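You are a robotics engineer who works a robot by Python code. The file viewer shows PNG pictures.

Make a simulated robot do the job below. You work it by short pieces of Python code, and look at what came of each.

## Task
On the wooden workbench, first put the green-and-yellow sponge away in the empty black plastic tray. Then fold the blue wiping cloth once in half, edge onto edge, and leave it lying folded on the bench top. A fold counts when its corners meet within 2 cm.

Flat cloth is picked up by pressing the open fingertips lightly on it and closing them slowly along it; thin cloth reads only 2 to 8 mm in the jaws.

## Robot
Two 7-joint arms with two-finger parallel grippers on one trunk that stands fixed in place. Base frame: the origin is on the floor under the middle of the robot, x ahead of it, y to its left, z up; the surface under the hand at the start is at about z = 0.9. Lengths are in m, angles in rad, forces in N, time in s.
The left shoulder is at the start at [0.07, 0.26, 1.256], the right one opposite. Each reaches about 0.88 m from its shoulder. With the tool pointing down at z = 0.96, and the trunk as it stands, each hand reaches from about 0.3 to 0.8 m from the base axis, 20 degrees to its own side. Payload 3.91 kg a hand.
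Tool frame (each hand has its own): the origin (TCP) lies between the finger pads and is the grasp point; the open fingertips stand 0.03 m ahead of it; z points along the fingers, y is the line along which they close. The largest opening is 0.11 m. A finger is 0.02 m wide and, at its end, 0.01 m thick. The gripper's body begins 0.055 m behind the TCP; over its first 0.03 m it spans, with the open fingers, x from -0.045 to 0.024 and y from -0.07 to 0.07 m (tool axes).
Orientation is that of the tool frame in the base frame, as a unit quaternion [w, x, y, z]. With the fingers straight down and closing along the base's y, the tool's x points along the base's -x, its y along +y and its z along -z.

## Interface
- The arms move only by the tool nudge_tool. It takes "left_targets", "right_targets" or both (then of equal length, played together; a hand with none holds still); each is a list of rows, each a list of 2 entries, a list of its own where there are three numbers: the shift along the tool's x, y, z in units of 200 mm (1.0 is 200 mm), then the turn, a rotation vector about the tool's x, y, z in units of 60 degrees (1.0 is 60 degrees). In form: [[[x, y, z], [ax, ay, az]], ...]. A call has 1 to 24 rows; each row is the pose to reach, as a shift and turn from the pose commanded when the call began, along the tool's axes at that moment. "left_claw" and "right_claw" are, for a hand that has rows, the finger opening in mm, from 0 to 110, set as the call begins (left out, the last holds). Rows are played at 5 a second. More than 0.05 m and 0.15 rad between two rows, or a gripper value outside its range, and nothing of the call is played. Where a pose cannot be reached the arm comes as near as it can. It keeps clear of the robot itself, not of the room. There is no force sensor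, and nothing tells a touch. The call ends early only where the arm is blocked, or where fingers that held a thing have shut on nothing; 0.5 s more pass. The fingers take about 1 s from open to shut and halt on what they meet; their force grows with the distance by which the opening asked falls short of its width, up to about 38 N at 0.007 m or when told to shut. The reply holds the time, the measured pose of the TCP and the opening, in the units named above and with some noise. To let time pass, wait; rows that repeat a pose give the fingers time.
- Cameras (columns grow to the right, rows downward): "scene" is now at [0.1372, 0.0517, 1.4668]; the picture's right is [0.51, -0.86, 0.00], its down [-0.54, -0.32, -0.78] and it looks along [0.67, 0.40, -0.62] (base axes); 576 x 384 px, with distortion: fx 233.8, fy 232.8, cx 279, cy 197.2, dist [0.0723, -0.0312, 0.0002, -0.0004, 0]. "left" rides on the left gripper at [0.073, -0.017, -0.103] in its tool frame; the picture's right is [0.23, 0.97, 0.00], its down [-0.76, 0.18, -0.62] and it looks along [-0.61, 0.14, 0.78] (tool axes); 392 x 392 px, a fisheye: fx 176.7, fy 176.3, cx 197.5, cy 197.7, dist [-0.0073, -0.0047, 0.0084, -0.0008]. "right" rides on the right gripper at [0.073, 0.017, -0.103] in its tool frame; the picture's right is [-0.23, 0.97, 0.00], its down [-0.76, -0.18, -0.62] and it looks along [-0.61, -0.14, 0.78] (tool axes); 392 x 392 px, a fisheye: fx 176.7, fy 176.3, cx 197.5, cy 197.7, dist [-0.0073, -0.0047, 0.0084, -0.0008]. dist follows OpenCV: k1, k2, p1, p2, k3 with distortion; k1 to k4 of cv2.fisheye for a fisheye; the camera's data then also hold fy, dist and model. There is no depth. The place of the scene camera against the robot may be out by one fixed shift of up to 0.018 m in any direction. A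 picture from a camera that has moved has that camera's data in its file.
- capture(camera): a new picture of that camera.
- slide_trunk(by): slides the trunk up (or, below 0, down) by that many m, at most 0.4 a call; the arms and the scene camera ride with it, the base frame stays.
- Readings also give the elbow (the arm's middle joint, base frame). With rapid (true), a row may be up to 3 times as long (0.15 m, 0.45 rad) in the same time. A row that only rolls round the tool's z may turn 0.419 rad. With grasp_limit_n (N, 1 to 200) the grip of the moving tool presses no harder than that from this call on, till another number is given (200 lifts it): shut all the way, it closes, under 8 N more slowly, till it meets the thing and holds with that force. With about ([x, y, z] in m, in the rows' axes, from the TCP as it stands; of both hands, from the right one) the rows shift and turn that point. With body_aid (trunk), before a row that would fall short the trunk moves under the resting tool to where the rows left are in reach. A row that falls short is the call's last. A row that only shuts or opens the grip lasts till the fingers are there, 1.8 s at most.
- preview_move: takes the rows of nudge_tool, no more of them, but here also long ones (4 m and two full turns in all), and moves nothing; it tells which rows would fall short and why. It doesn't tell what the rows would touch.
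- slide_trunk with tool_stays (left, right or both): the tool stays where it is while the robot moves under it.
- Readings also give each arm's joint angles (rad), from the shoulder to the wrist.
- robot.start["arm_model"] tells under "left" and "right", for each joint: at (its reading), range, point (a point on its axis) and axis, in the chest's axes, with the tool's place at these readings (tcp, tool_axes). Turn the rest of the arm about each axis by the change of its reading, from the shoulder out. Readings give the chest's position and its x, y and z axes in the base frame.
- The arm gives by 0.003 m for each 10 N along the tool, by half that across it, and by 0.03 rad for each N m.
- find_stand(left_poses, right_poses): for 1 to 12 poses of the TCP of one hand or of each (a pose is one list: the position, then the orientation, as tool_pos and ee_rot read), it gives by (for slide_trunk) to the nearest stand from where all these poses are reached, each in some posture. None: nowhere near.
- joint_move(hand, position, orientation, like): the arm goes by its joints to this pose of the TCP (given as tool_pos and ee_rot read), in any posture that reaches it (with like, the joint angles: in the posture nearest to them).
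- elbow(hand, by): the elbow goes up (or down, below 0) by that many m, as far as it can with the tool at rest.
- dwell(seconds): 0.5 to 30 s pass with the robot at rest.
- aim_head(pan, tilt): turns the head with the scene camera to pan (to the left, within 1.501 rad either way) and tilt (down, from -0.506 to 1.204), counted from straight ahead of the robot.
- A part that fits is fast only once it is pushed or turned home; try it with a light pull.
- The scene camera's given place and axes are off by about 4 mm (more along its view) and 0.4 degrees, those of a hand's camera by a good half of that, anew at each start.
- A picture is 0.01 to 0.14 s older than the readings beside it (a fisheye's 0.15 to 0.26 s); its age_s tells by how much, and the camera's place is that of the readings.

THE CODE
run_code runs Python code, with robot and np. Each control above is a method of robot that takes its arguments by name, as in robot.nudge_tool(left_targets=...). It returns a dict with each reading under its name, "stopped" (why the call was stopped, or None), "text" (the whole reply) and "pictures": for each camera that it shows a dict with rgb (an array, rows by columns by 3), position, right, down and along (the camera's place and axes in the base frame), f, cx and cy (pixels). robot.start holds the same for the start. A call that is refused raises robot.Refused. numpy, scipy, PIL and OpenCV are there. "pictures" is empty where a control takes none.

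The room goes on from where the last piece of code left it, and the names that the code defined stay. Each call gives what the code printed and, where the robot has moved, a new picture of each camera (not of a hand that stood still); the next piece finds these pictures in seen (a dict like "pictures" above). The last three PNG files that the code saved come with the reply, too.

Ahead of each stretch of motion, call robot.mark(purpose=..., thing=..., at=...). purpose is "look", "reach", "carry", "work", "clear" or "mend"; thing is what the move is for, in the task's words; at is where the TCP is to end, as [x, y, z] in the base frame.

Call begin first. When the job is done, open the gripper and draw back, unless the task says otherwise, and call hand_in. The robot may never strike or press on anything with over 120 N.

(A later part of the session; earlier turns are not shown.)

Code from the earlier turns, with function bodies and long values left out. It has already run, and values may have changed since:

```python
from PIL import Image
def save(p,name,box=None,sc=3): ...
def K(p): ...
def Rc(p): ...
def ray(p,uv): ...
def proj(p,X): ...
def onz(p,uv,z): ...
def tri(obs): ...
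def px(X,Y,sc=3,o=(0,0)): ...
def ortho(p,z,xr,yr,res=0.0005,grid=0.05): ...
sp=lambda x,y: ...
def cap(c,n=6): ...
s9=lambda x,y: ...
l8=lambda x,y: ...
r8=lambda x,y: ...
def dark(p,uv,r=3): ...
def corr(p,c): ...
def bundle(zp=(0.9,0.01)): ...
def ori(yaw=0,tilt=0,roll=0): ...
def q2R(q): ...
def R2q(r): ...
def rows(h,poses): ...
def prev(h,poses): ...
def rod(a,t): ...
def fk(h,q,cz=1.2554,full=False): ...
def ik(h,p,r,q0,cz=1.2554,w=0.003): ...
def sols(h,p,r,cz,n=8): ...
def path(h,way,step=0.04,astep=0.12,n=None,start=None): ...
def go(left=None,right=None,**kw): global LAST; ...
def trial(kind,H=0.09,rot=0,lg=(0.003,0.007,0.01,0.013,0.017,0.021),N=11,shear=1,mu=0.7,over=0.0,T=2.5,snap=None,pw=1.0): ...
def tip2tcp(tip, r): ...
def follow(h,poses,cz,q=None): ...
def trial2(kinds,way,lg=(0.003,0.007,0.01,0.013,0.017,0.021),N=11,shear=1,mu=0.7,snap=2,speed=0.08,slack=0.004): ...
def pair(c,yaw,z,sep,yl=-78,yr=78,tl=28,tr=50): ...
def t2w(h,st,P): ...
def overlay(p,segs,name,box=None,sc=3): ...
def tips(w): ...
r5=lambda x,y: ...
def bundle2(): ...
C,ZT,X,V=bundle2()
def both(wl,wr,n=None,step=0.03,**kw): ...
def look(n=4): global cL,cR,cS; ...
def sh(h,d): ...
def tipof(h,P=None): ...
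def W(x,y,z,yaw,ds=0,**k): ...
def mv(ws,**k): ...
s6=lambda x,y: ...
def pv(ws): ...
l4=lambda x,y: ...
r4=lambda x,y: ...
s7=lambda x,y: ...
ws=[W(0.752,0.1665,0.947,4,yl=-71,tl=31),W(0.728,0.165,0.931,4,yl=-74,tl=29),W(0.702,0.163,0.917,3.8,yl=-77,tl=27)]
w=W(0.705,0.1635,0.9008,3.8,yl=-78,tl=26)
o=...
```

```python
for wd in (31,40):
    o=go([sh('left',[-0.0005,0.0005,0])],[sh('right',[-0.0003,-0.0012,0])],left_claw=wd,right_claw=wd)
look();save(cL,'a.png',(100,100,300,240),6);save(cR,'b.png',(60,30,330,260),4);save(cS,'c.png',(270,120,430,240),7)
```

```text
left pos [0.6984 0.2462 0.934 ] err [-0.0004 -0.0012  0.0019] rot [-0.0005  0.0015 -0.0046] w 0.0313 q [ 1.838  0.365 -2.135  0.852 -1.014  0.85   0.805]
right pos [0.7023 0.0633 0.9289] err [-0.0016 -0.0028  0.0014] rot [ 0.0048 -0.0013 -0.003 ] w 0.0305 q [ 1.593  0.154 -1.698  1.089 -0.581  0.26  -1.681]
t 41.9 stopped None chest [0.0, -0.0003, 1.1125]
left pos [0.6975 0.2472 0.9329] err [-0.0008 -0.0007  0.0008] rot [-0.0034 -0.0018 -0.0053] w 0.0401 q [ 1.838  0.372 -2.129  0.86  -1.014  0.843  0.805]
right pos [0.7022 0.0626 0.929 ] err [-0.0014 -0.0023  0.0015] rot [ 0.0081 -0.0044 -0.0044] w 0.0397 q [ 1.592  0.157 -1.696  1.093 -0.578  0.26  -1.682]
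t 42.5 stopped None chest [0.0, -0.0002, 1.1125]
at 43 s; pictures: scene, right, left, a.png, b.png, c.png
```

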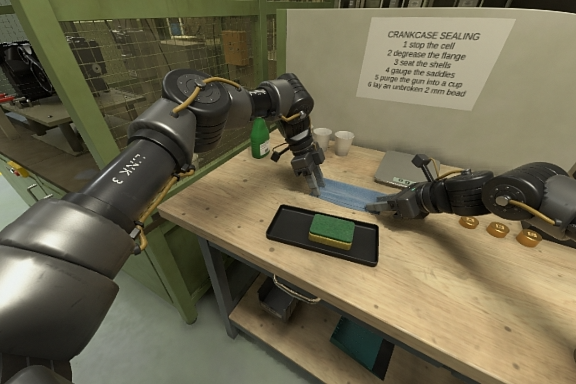

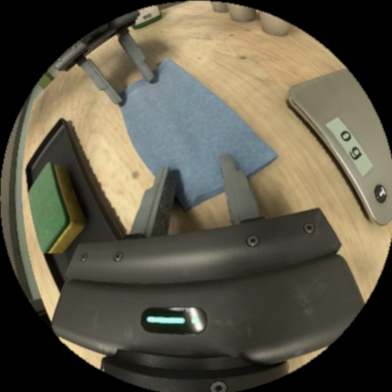

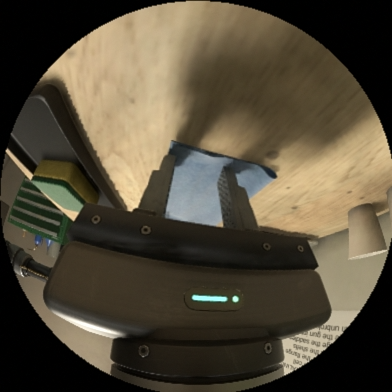

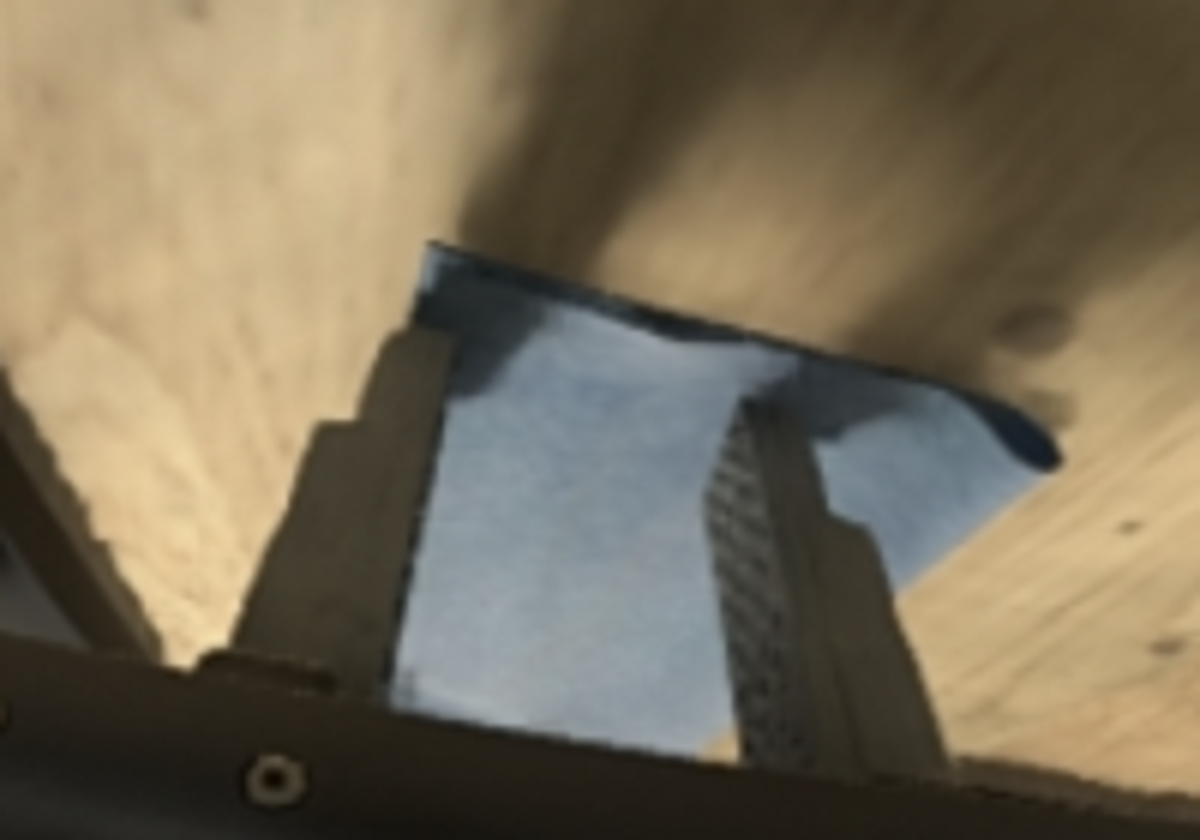

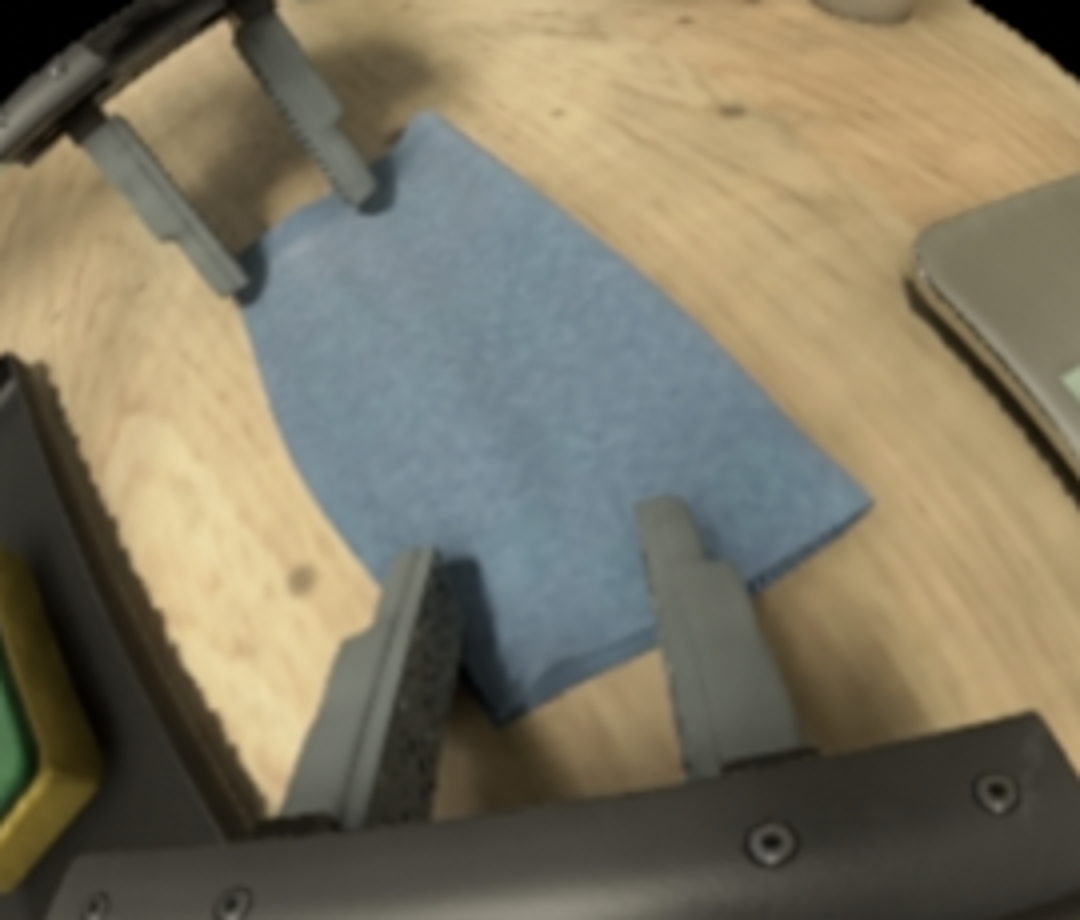

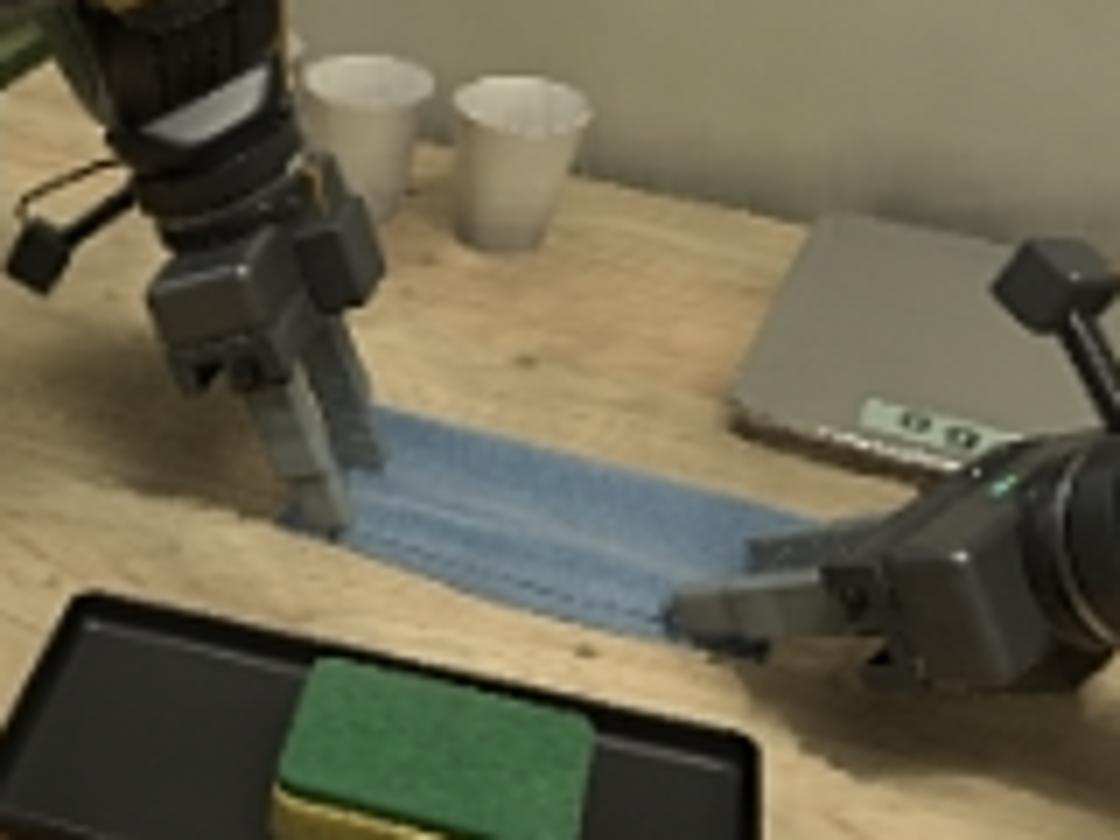

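```python
wl=[sh('left',[0,0,0.015]),sh('left',[0,0.012,0.05])];wr=[sh('right',[0,0,0.015]),sh('right',[0,-0.012,0.05])]
robot.mark(purpose='clear',thing='blue wiping cloth',at=wl[-1][0].tolist())
o=both(wl,wr,step=0.02)
look(6);save(cL,'a.png',(130,70,290,200),7);save(cR,'b.png',(110,60,290,220),6)
Image.fromarray(np.hstack([ortho(p,.902,(0.63,0.82),(0.03,0.29),0.0004,grid=0.02) for p in (cL,cR,cS)])).save('c.png')
```

```text
left pos [0.6968 0.2599 0.9814] err [-0.0015  0.     -0.0007] rot [-0.0049  0.0002 -0.0029] w 0.0403 q [ 1.925  0.351 -2.199  0.813 -1.068  0.956  0.768]
right pos [0.7023 0.0506 0.9786] err [-0.0013 -0.0023  0.0011] rot [ 0.0048 -0.0013 -0.003 ] w 0.0393 q [ 1.672  0.19  -1.67   1.129 -0.641  0.29  -1.642]
t 44.0 stopped None chest [0.0006, -0.0005, 1.1118]
at 44 s; pictures: scene, right, left, a.png, b.png, c.png
```

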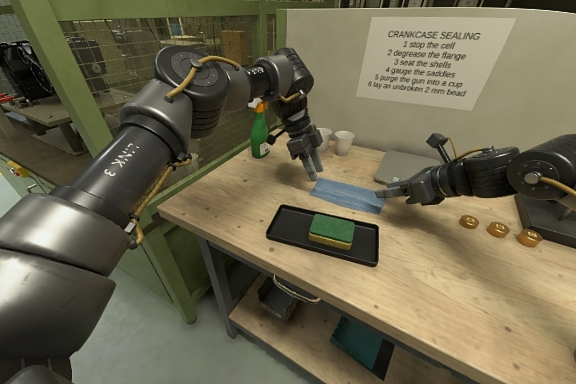

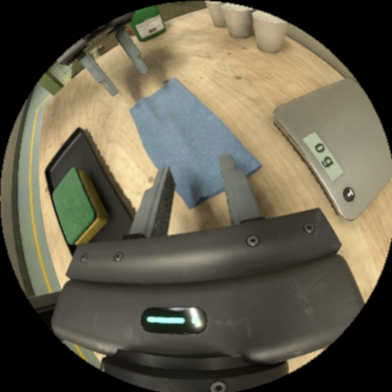

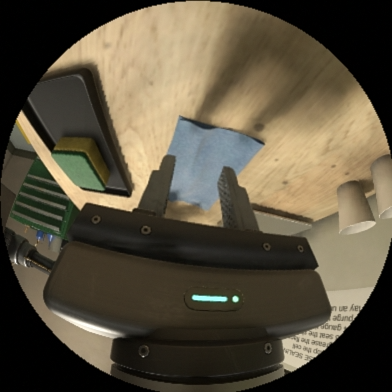

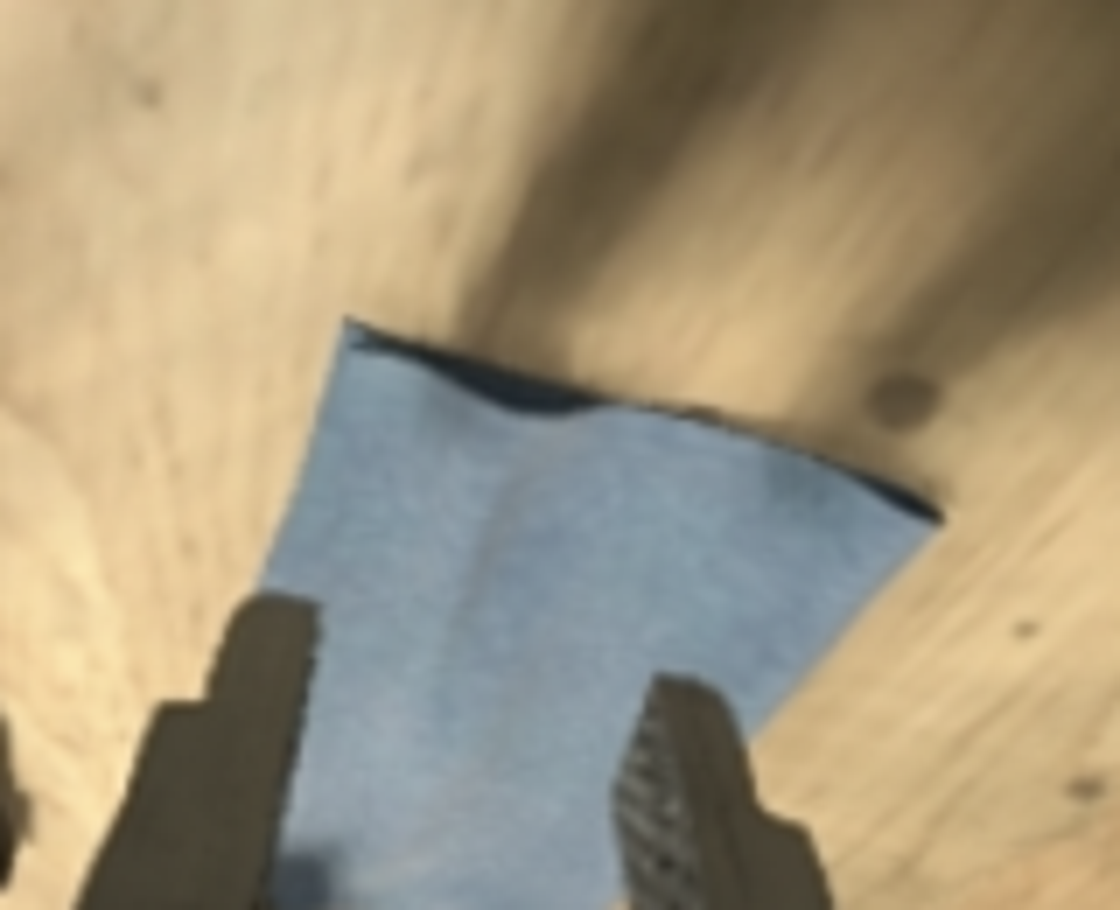

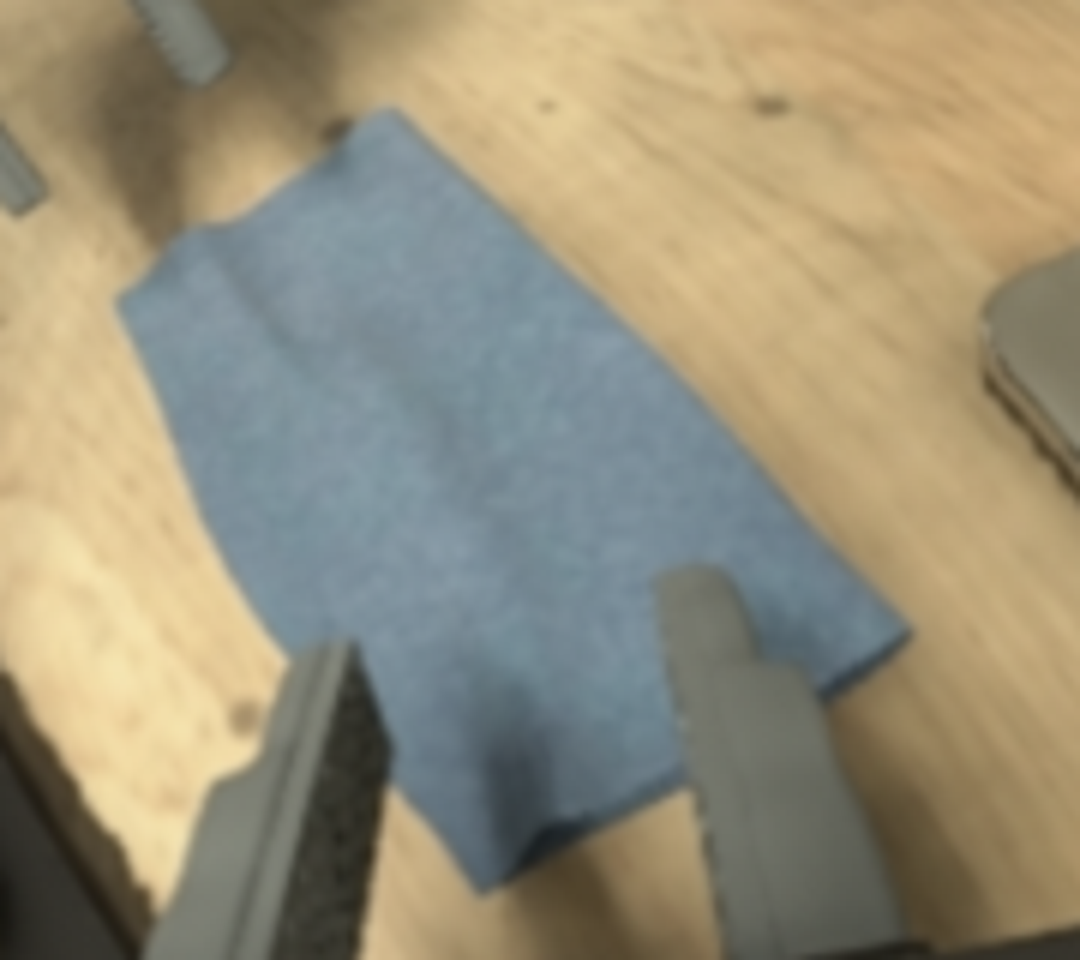

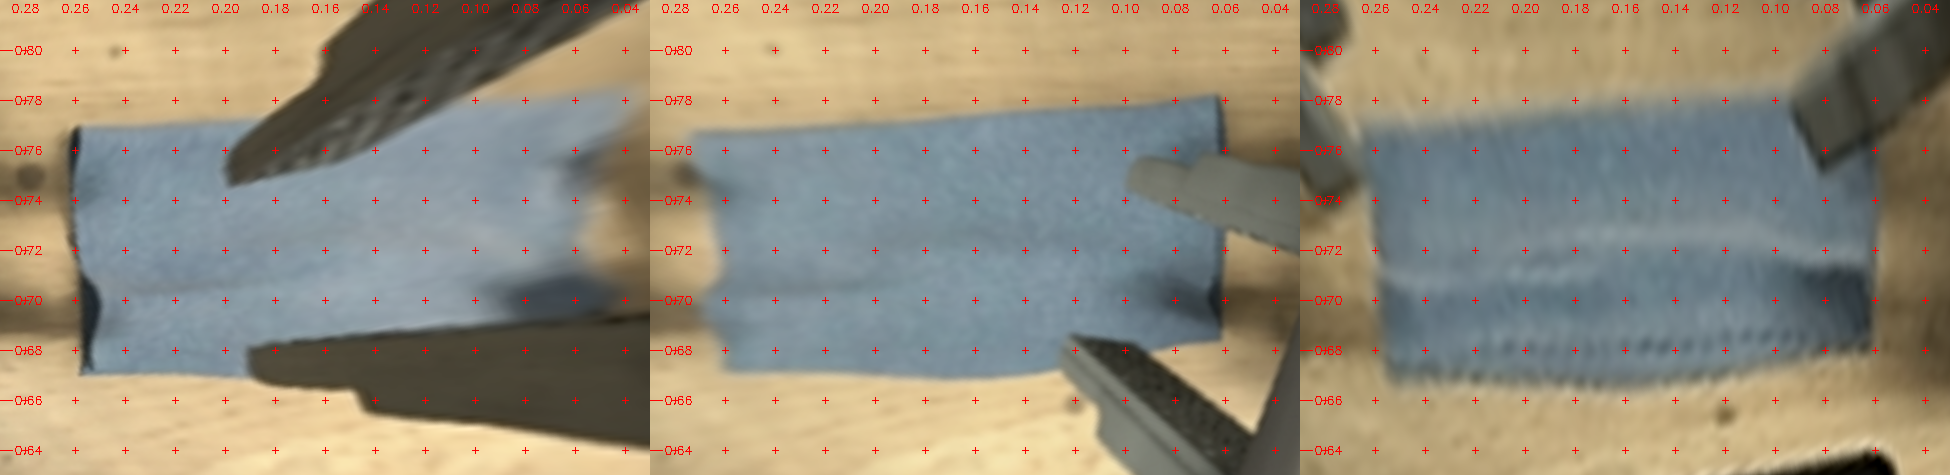

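```python
wl=[sh('left',[-0.09,0.07,0.10])];wr=[sh('right',[-0.09,-0.07,0.10])]
robot.mark(purpose='clear',thing='blue wiping cloth',at=wl[-1][0].tolist())
o=both(wl,wr,step=0.035,left_claw=110,right_claw=110)
look(6);save(cS,'a.png',(230,90,480,280),5)
Image.fromarray(np.hstack([ortho(p,.9,(0.4,1.1),(-0.3,0.6),0.001) for p in (V['S'],cS)])).save('b.png')
```

```text
left pos [0.6083 0.3296 1.0836] err [-0.     -0.0003  0.0015] rot [-0.005   0.0008 -0.0001] w 0.11 q [ 2.22   0.621 -2.173  1.196 -1.244  0.916  0.761]
right pos [ 0.6135 -0.0184  1.0781] err [-0.0001 -0.0013  0.0006] rot [ 0.0011 -0.0038 -0.0029] w 0.1099 q [ 1.815  0.478 -1.504  1.63  -0.826  0.194 -1.436]
t 45.9 stopped None chest [0.0003, -0.0007, 1.112]
at 46 s; pictures: scene, right, left, a.png, b.png
```

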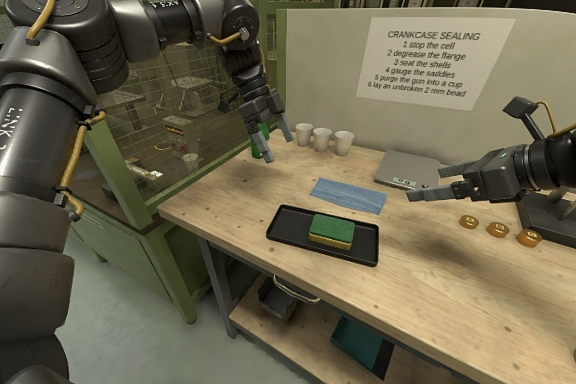

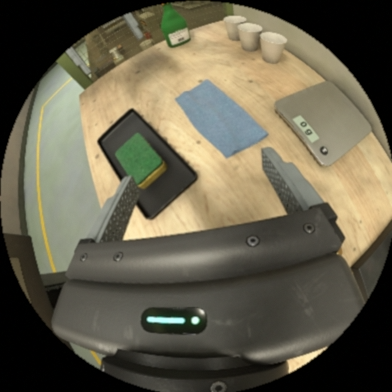

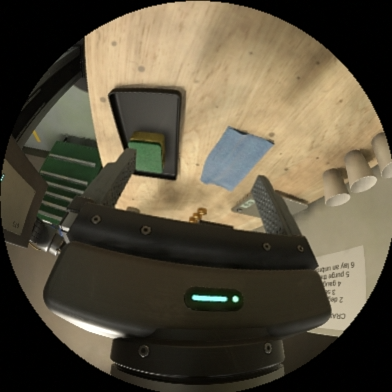

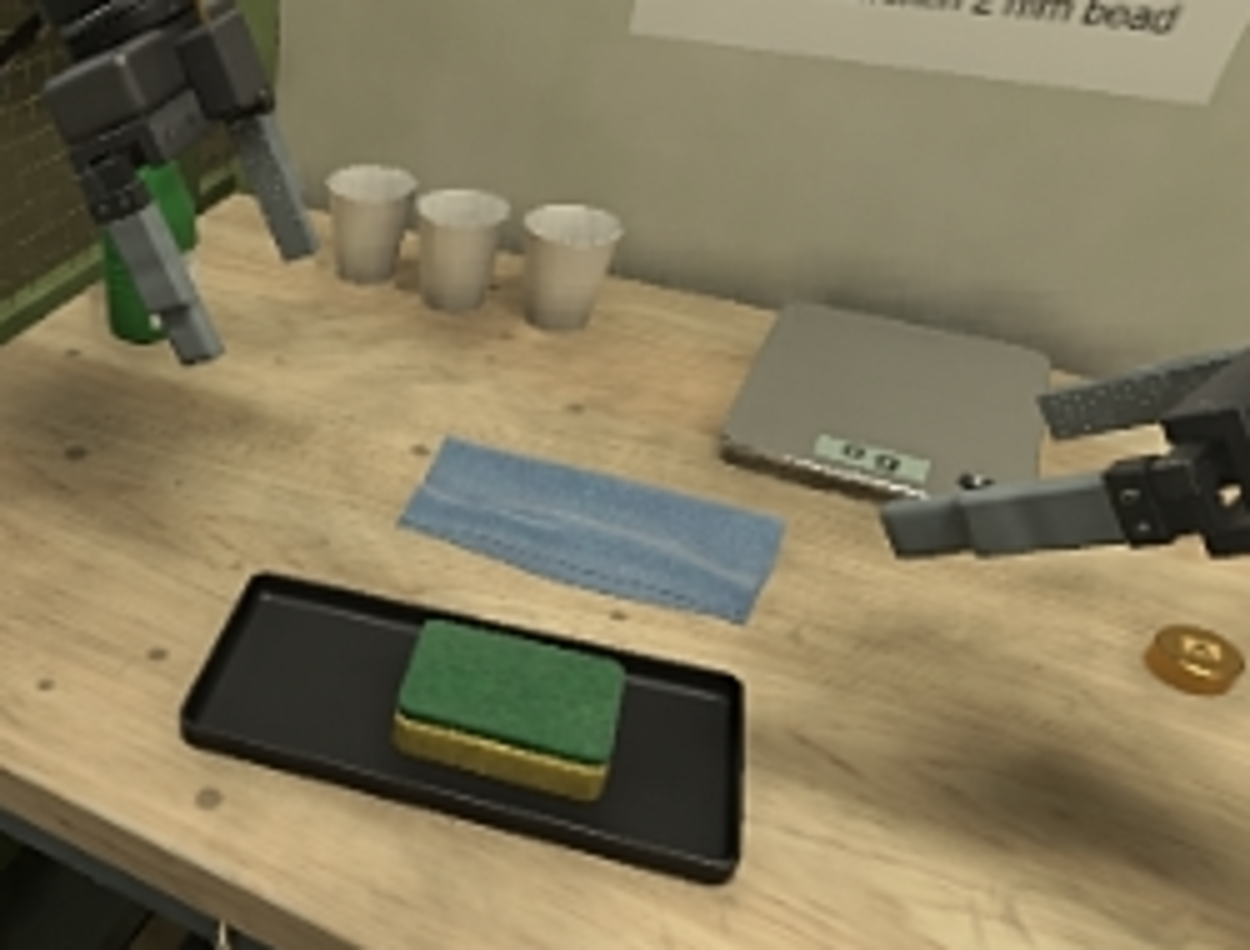

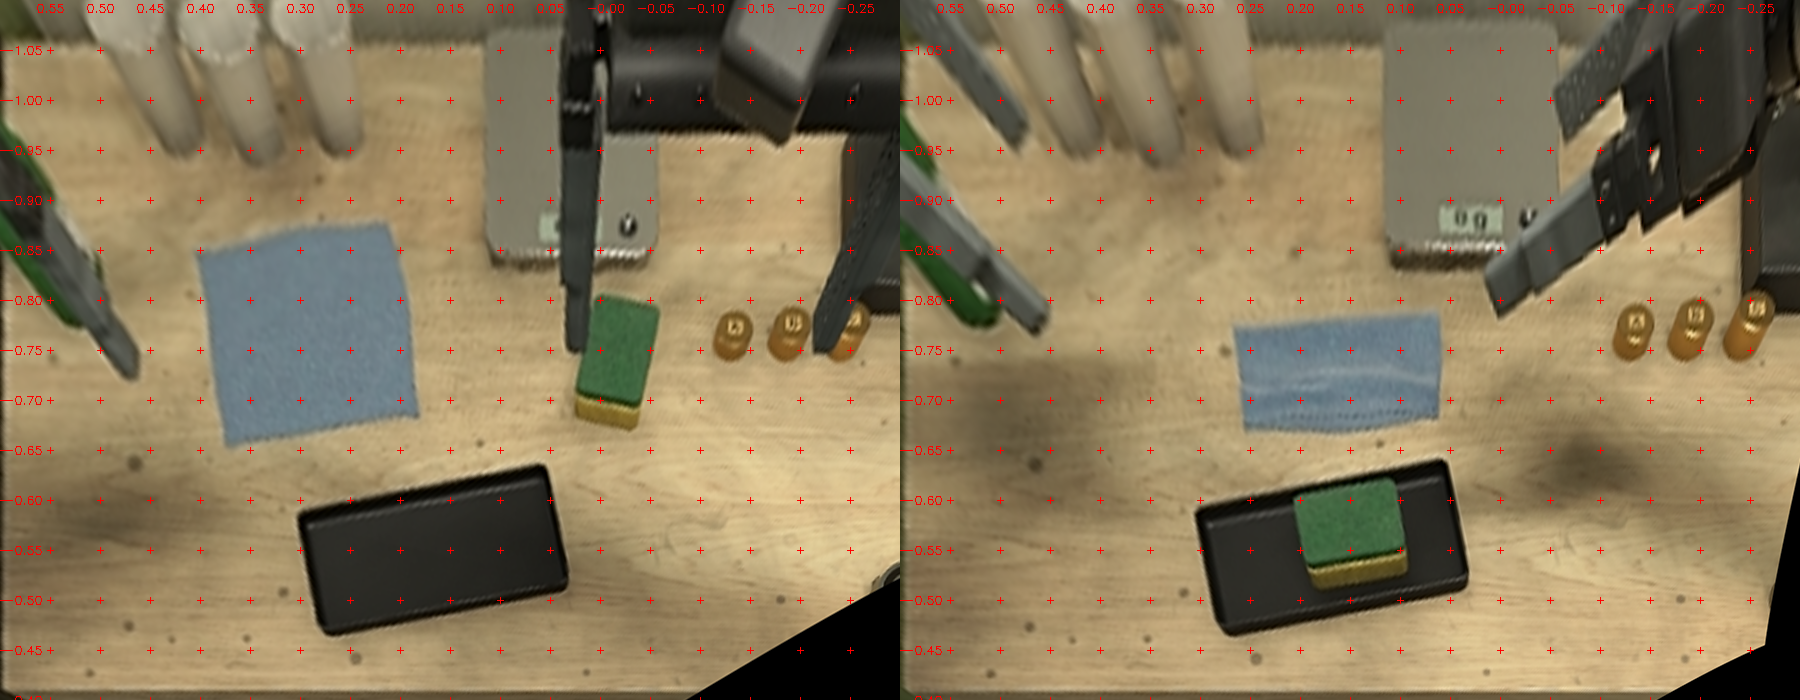

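Request:
hand_in()

```text
Handed in.
```

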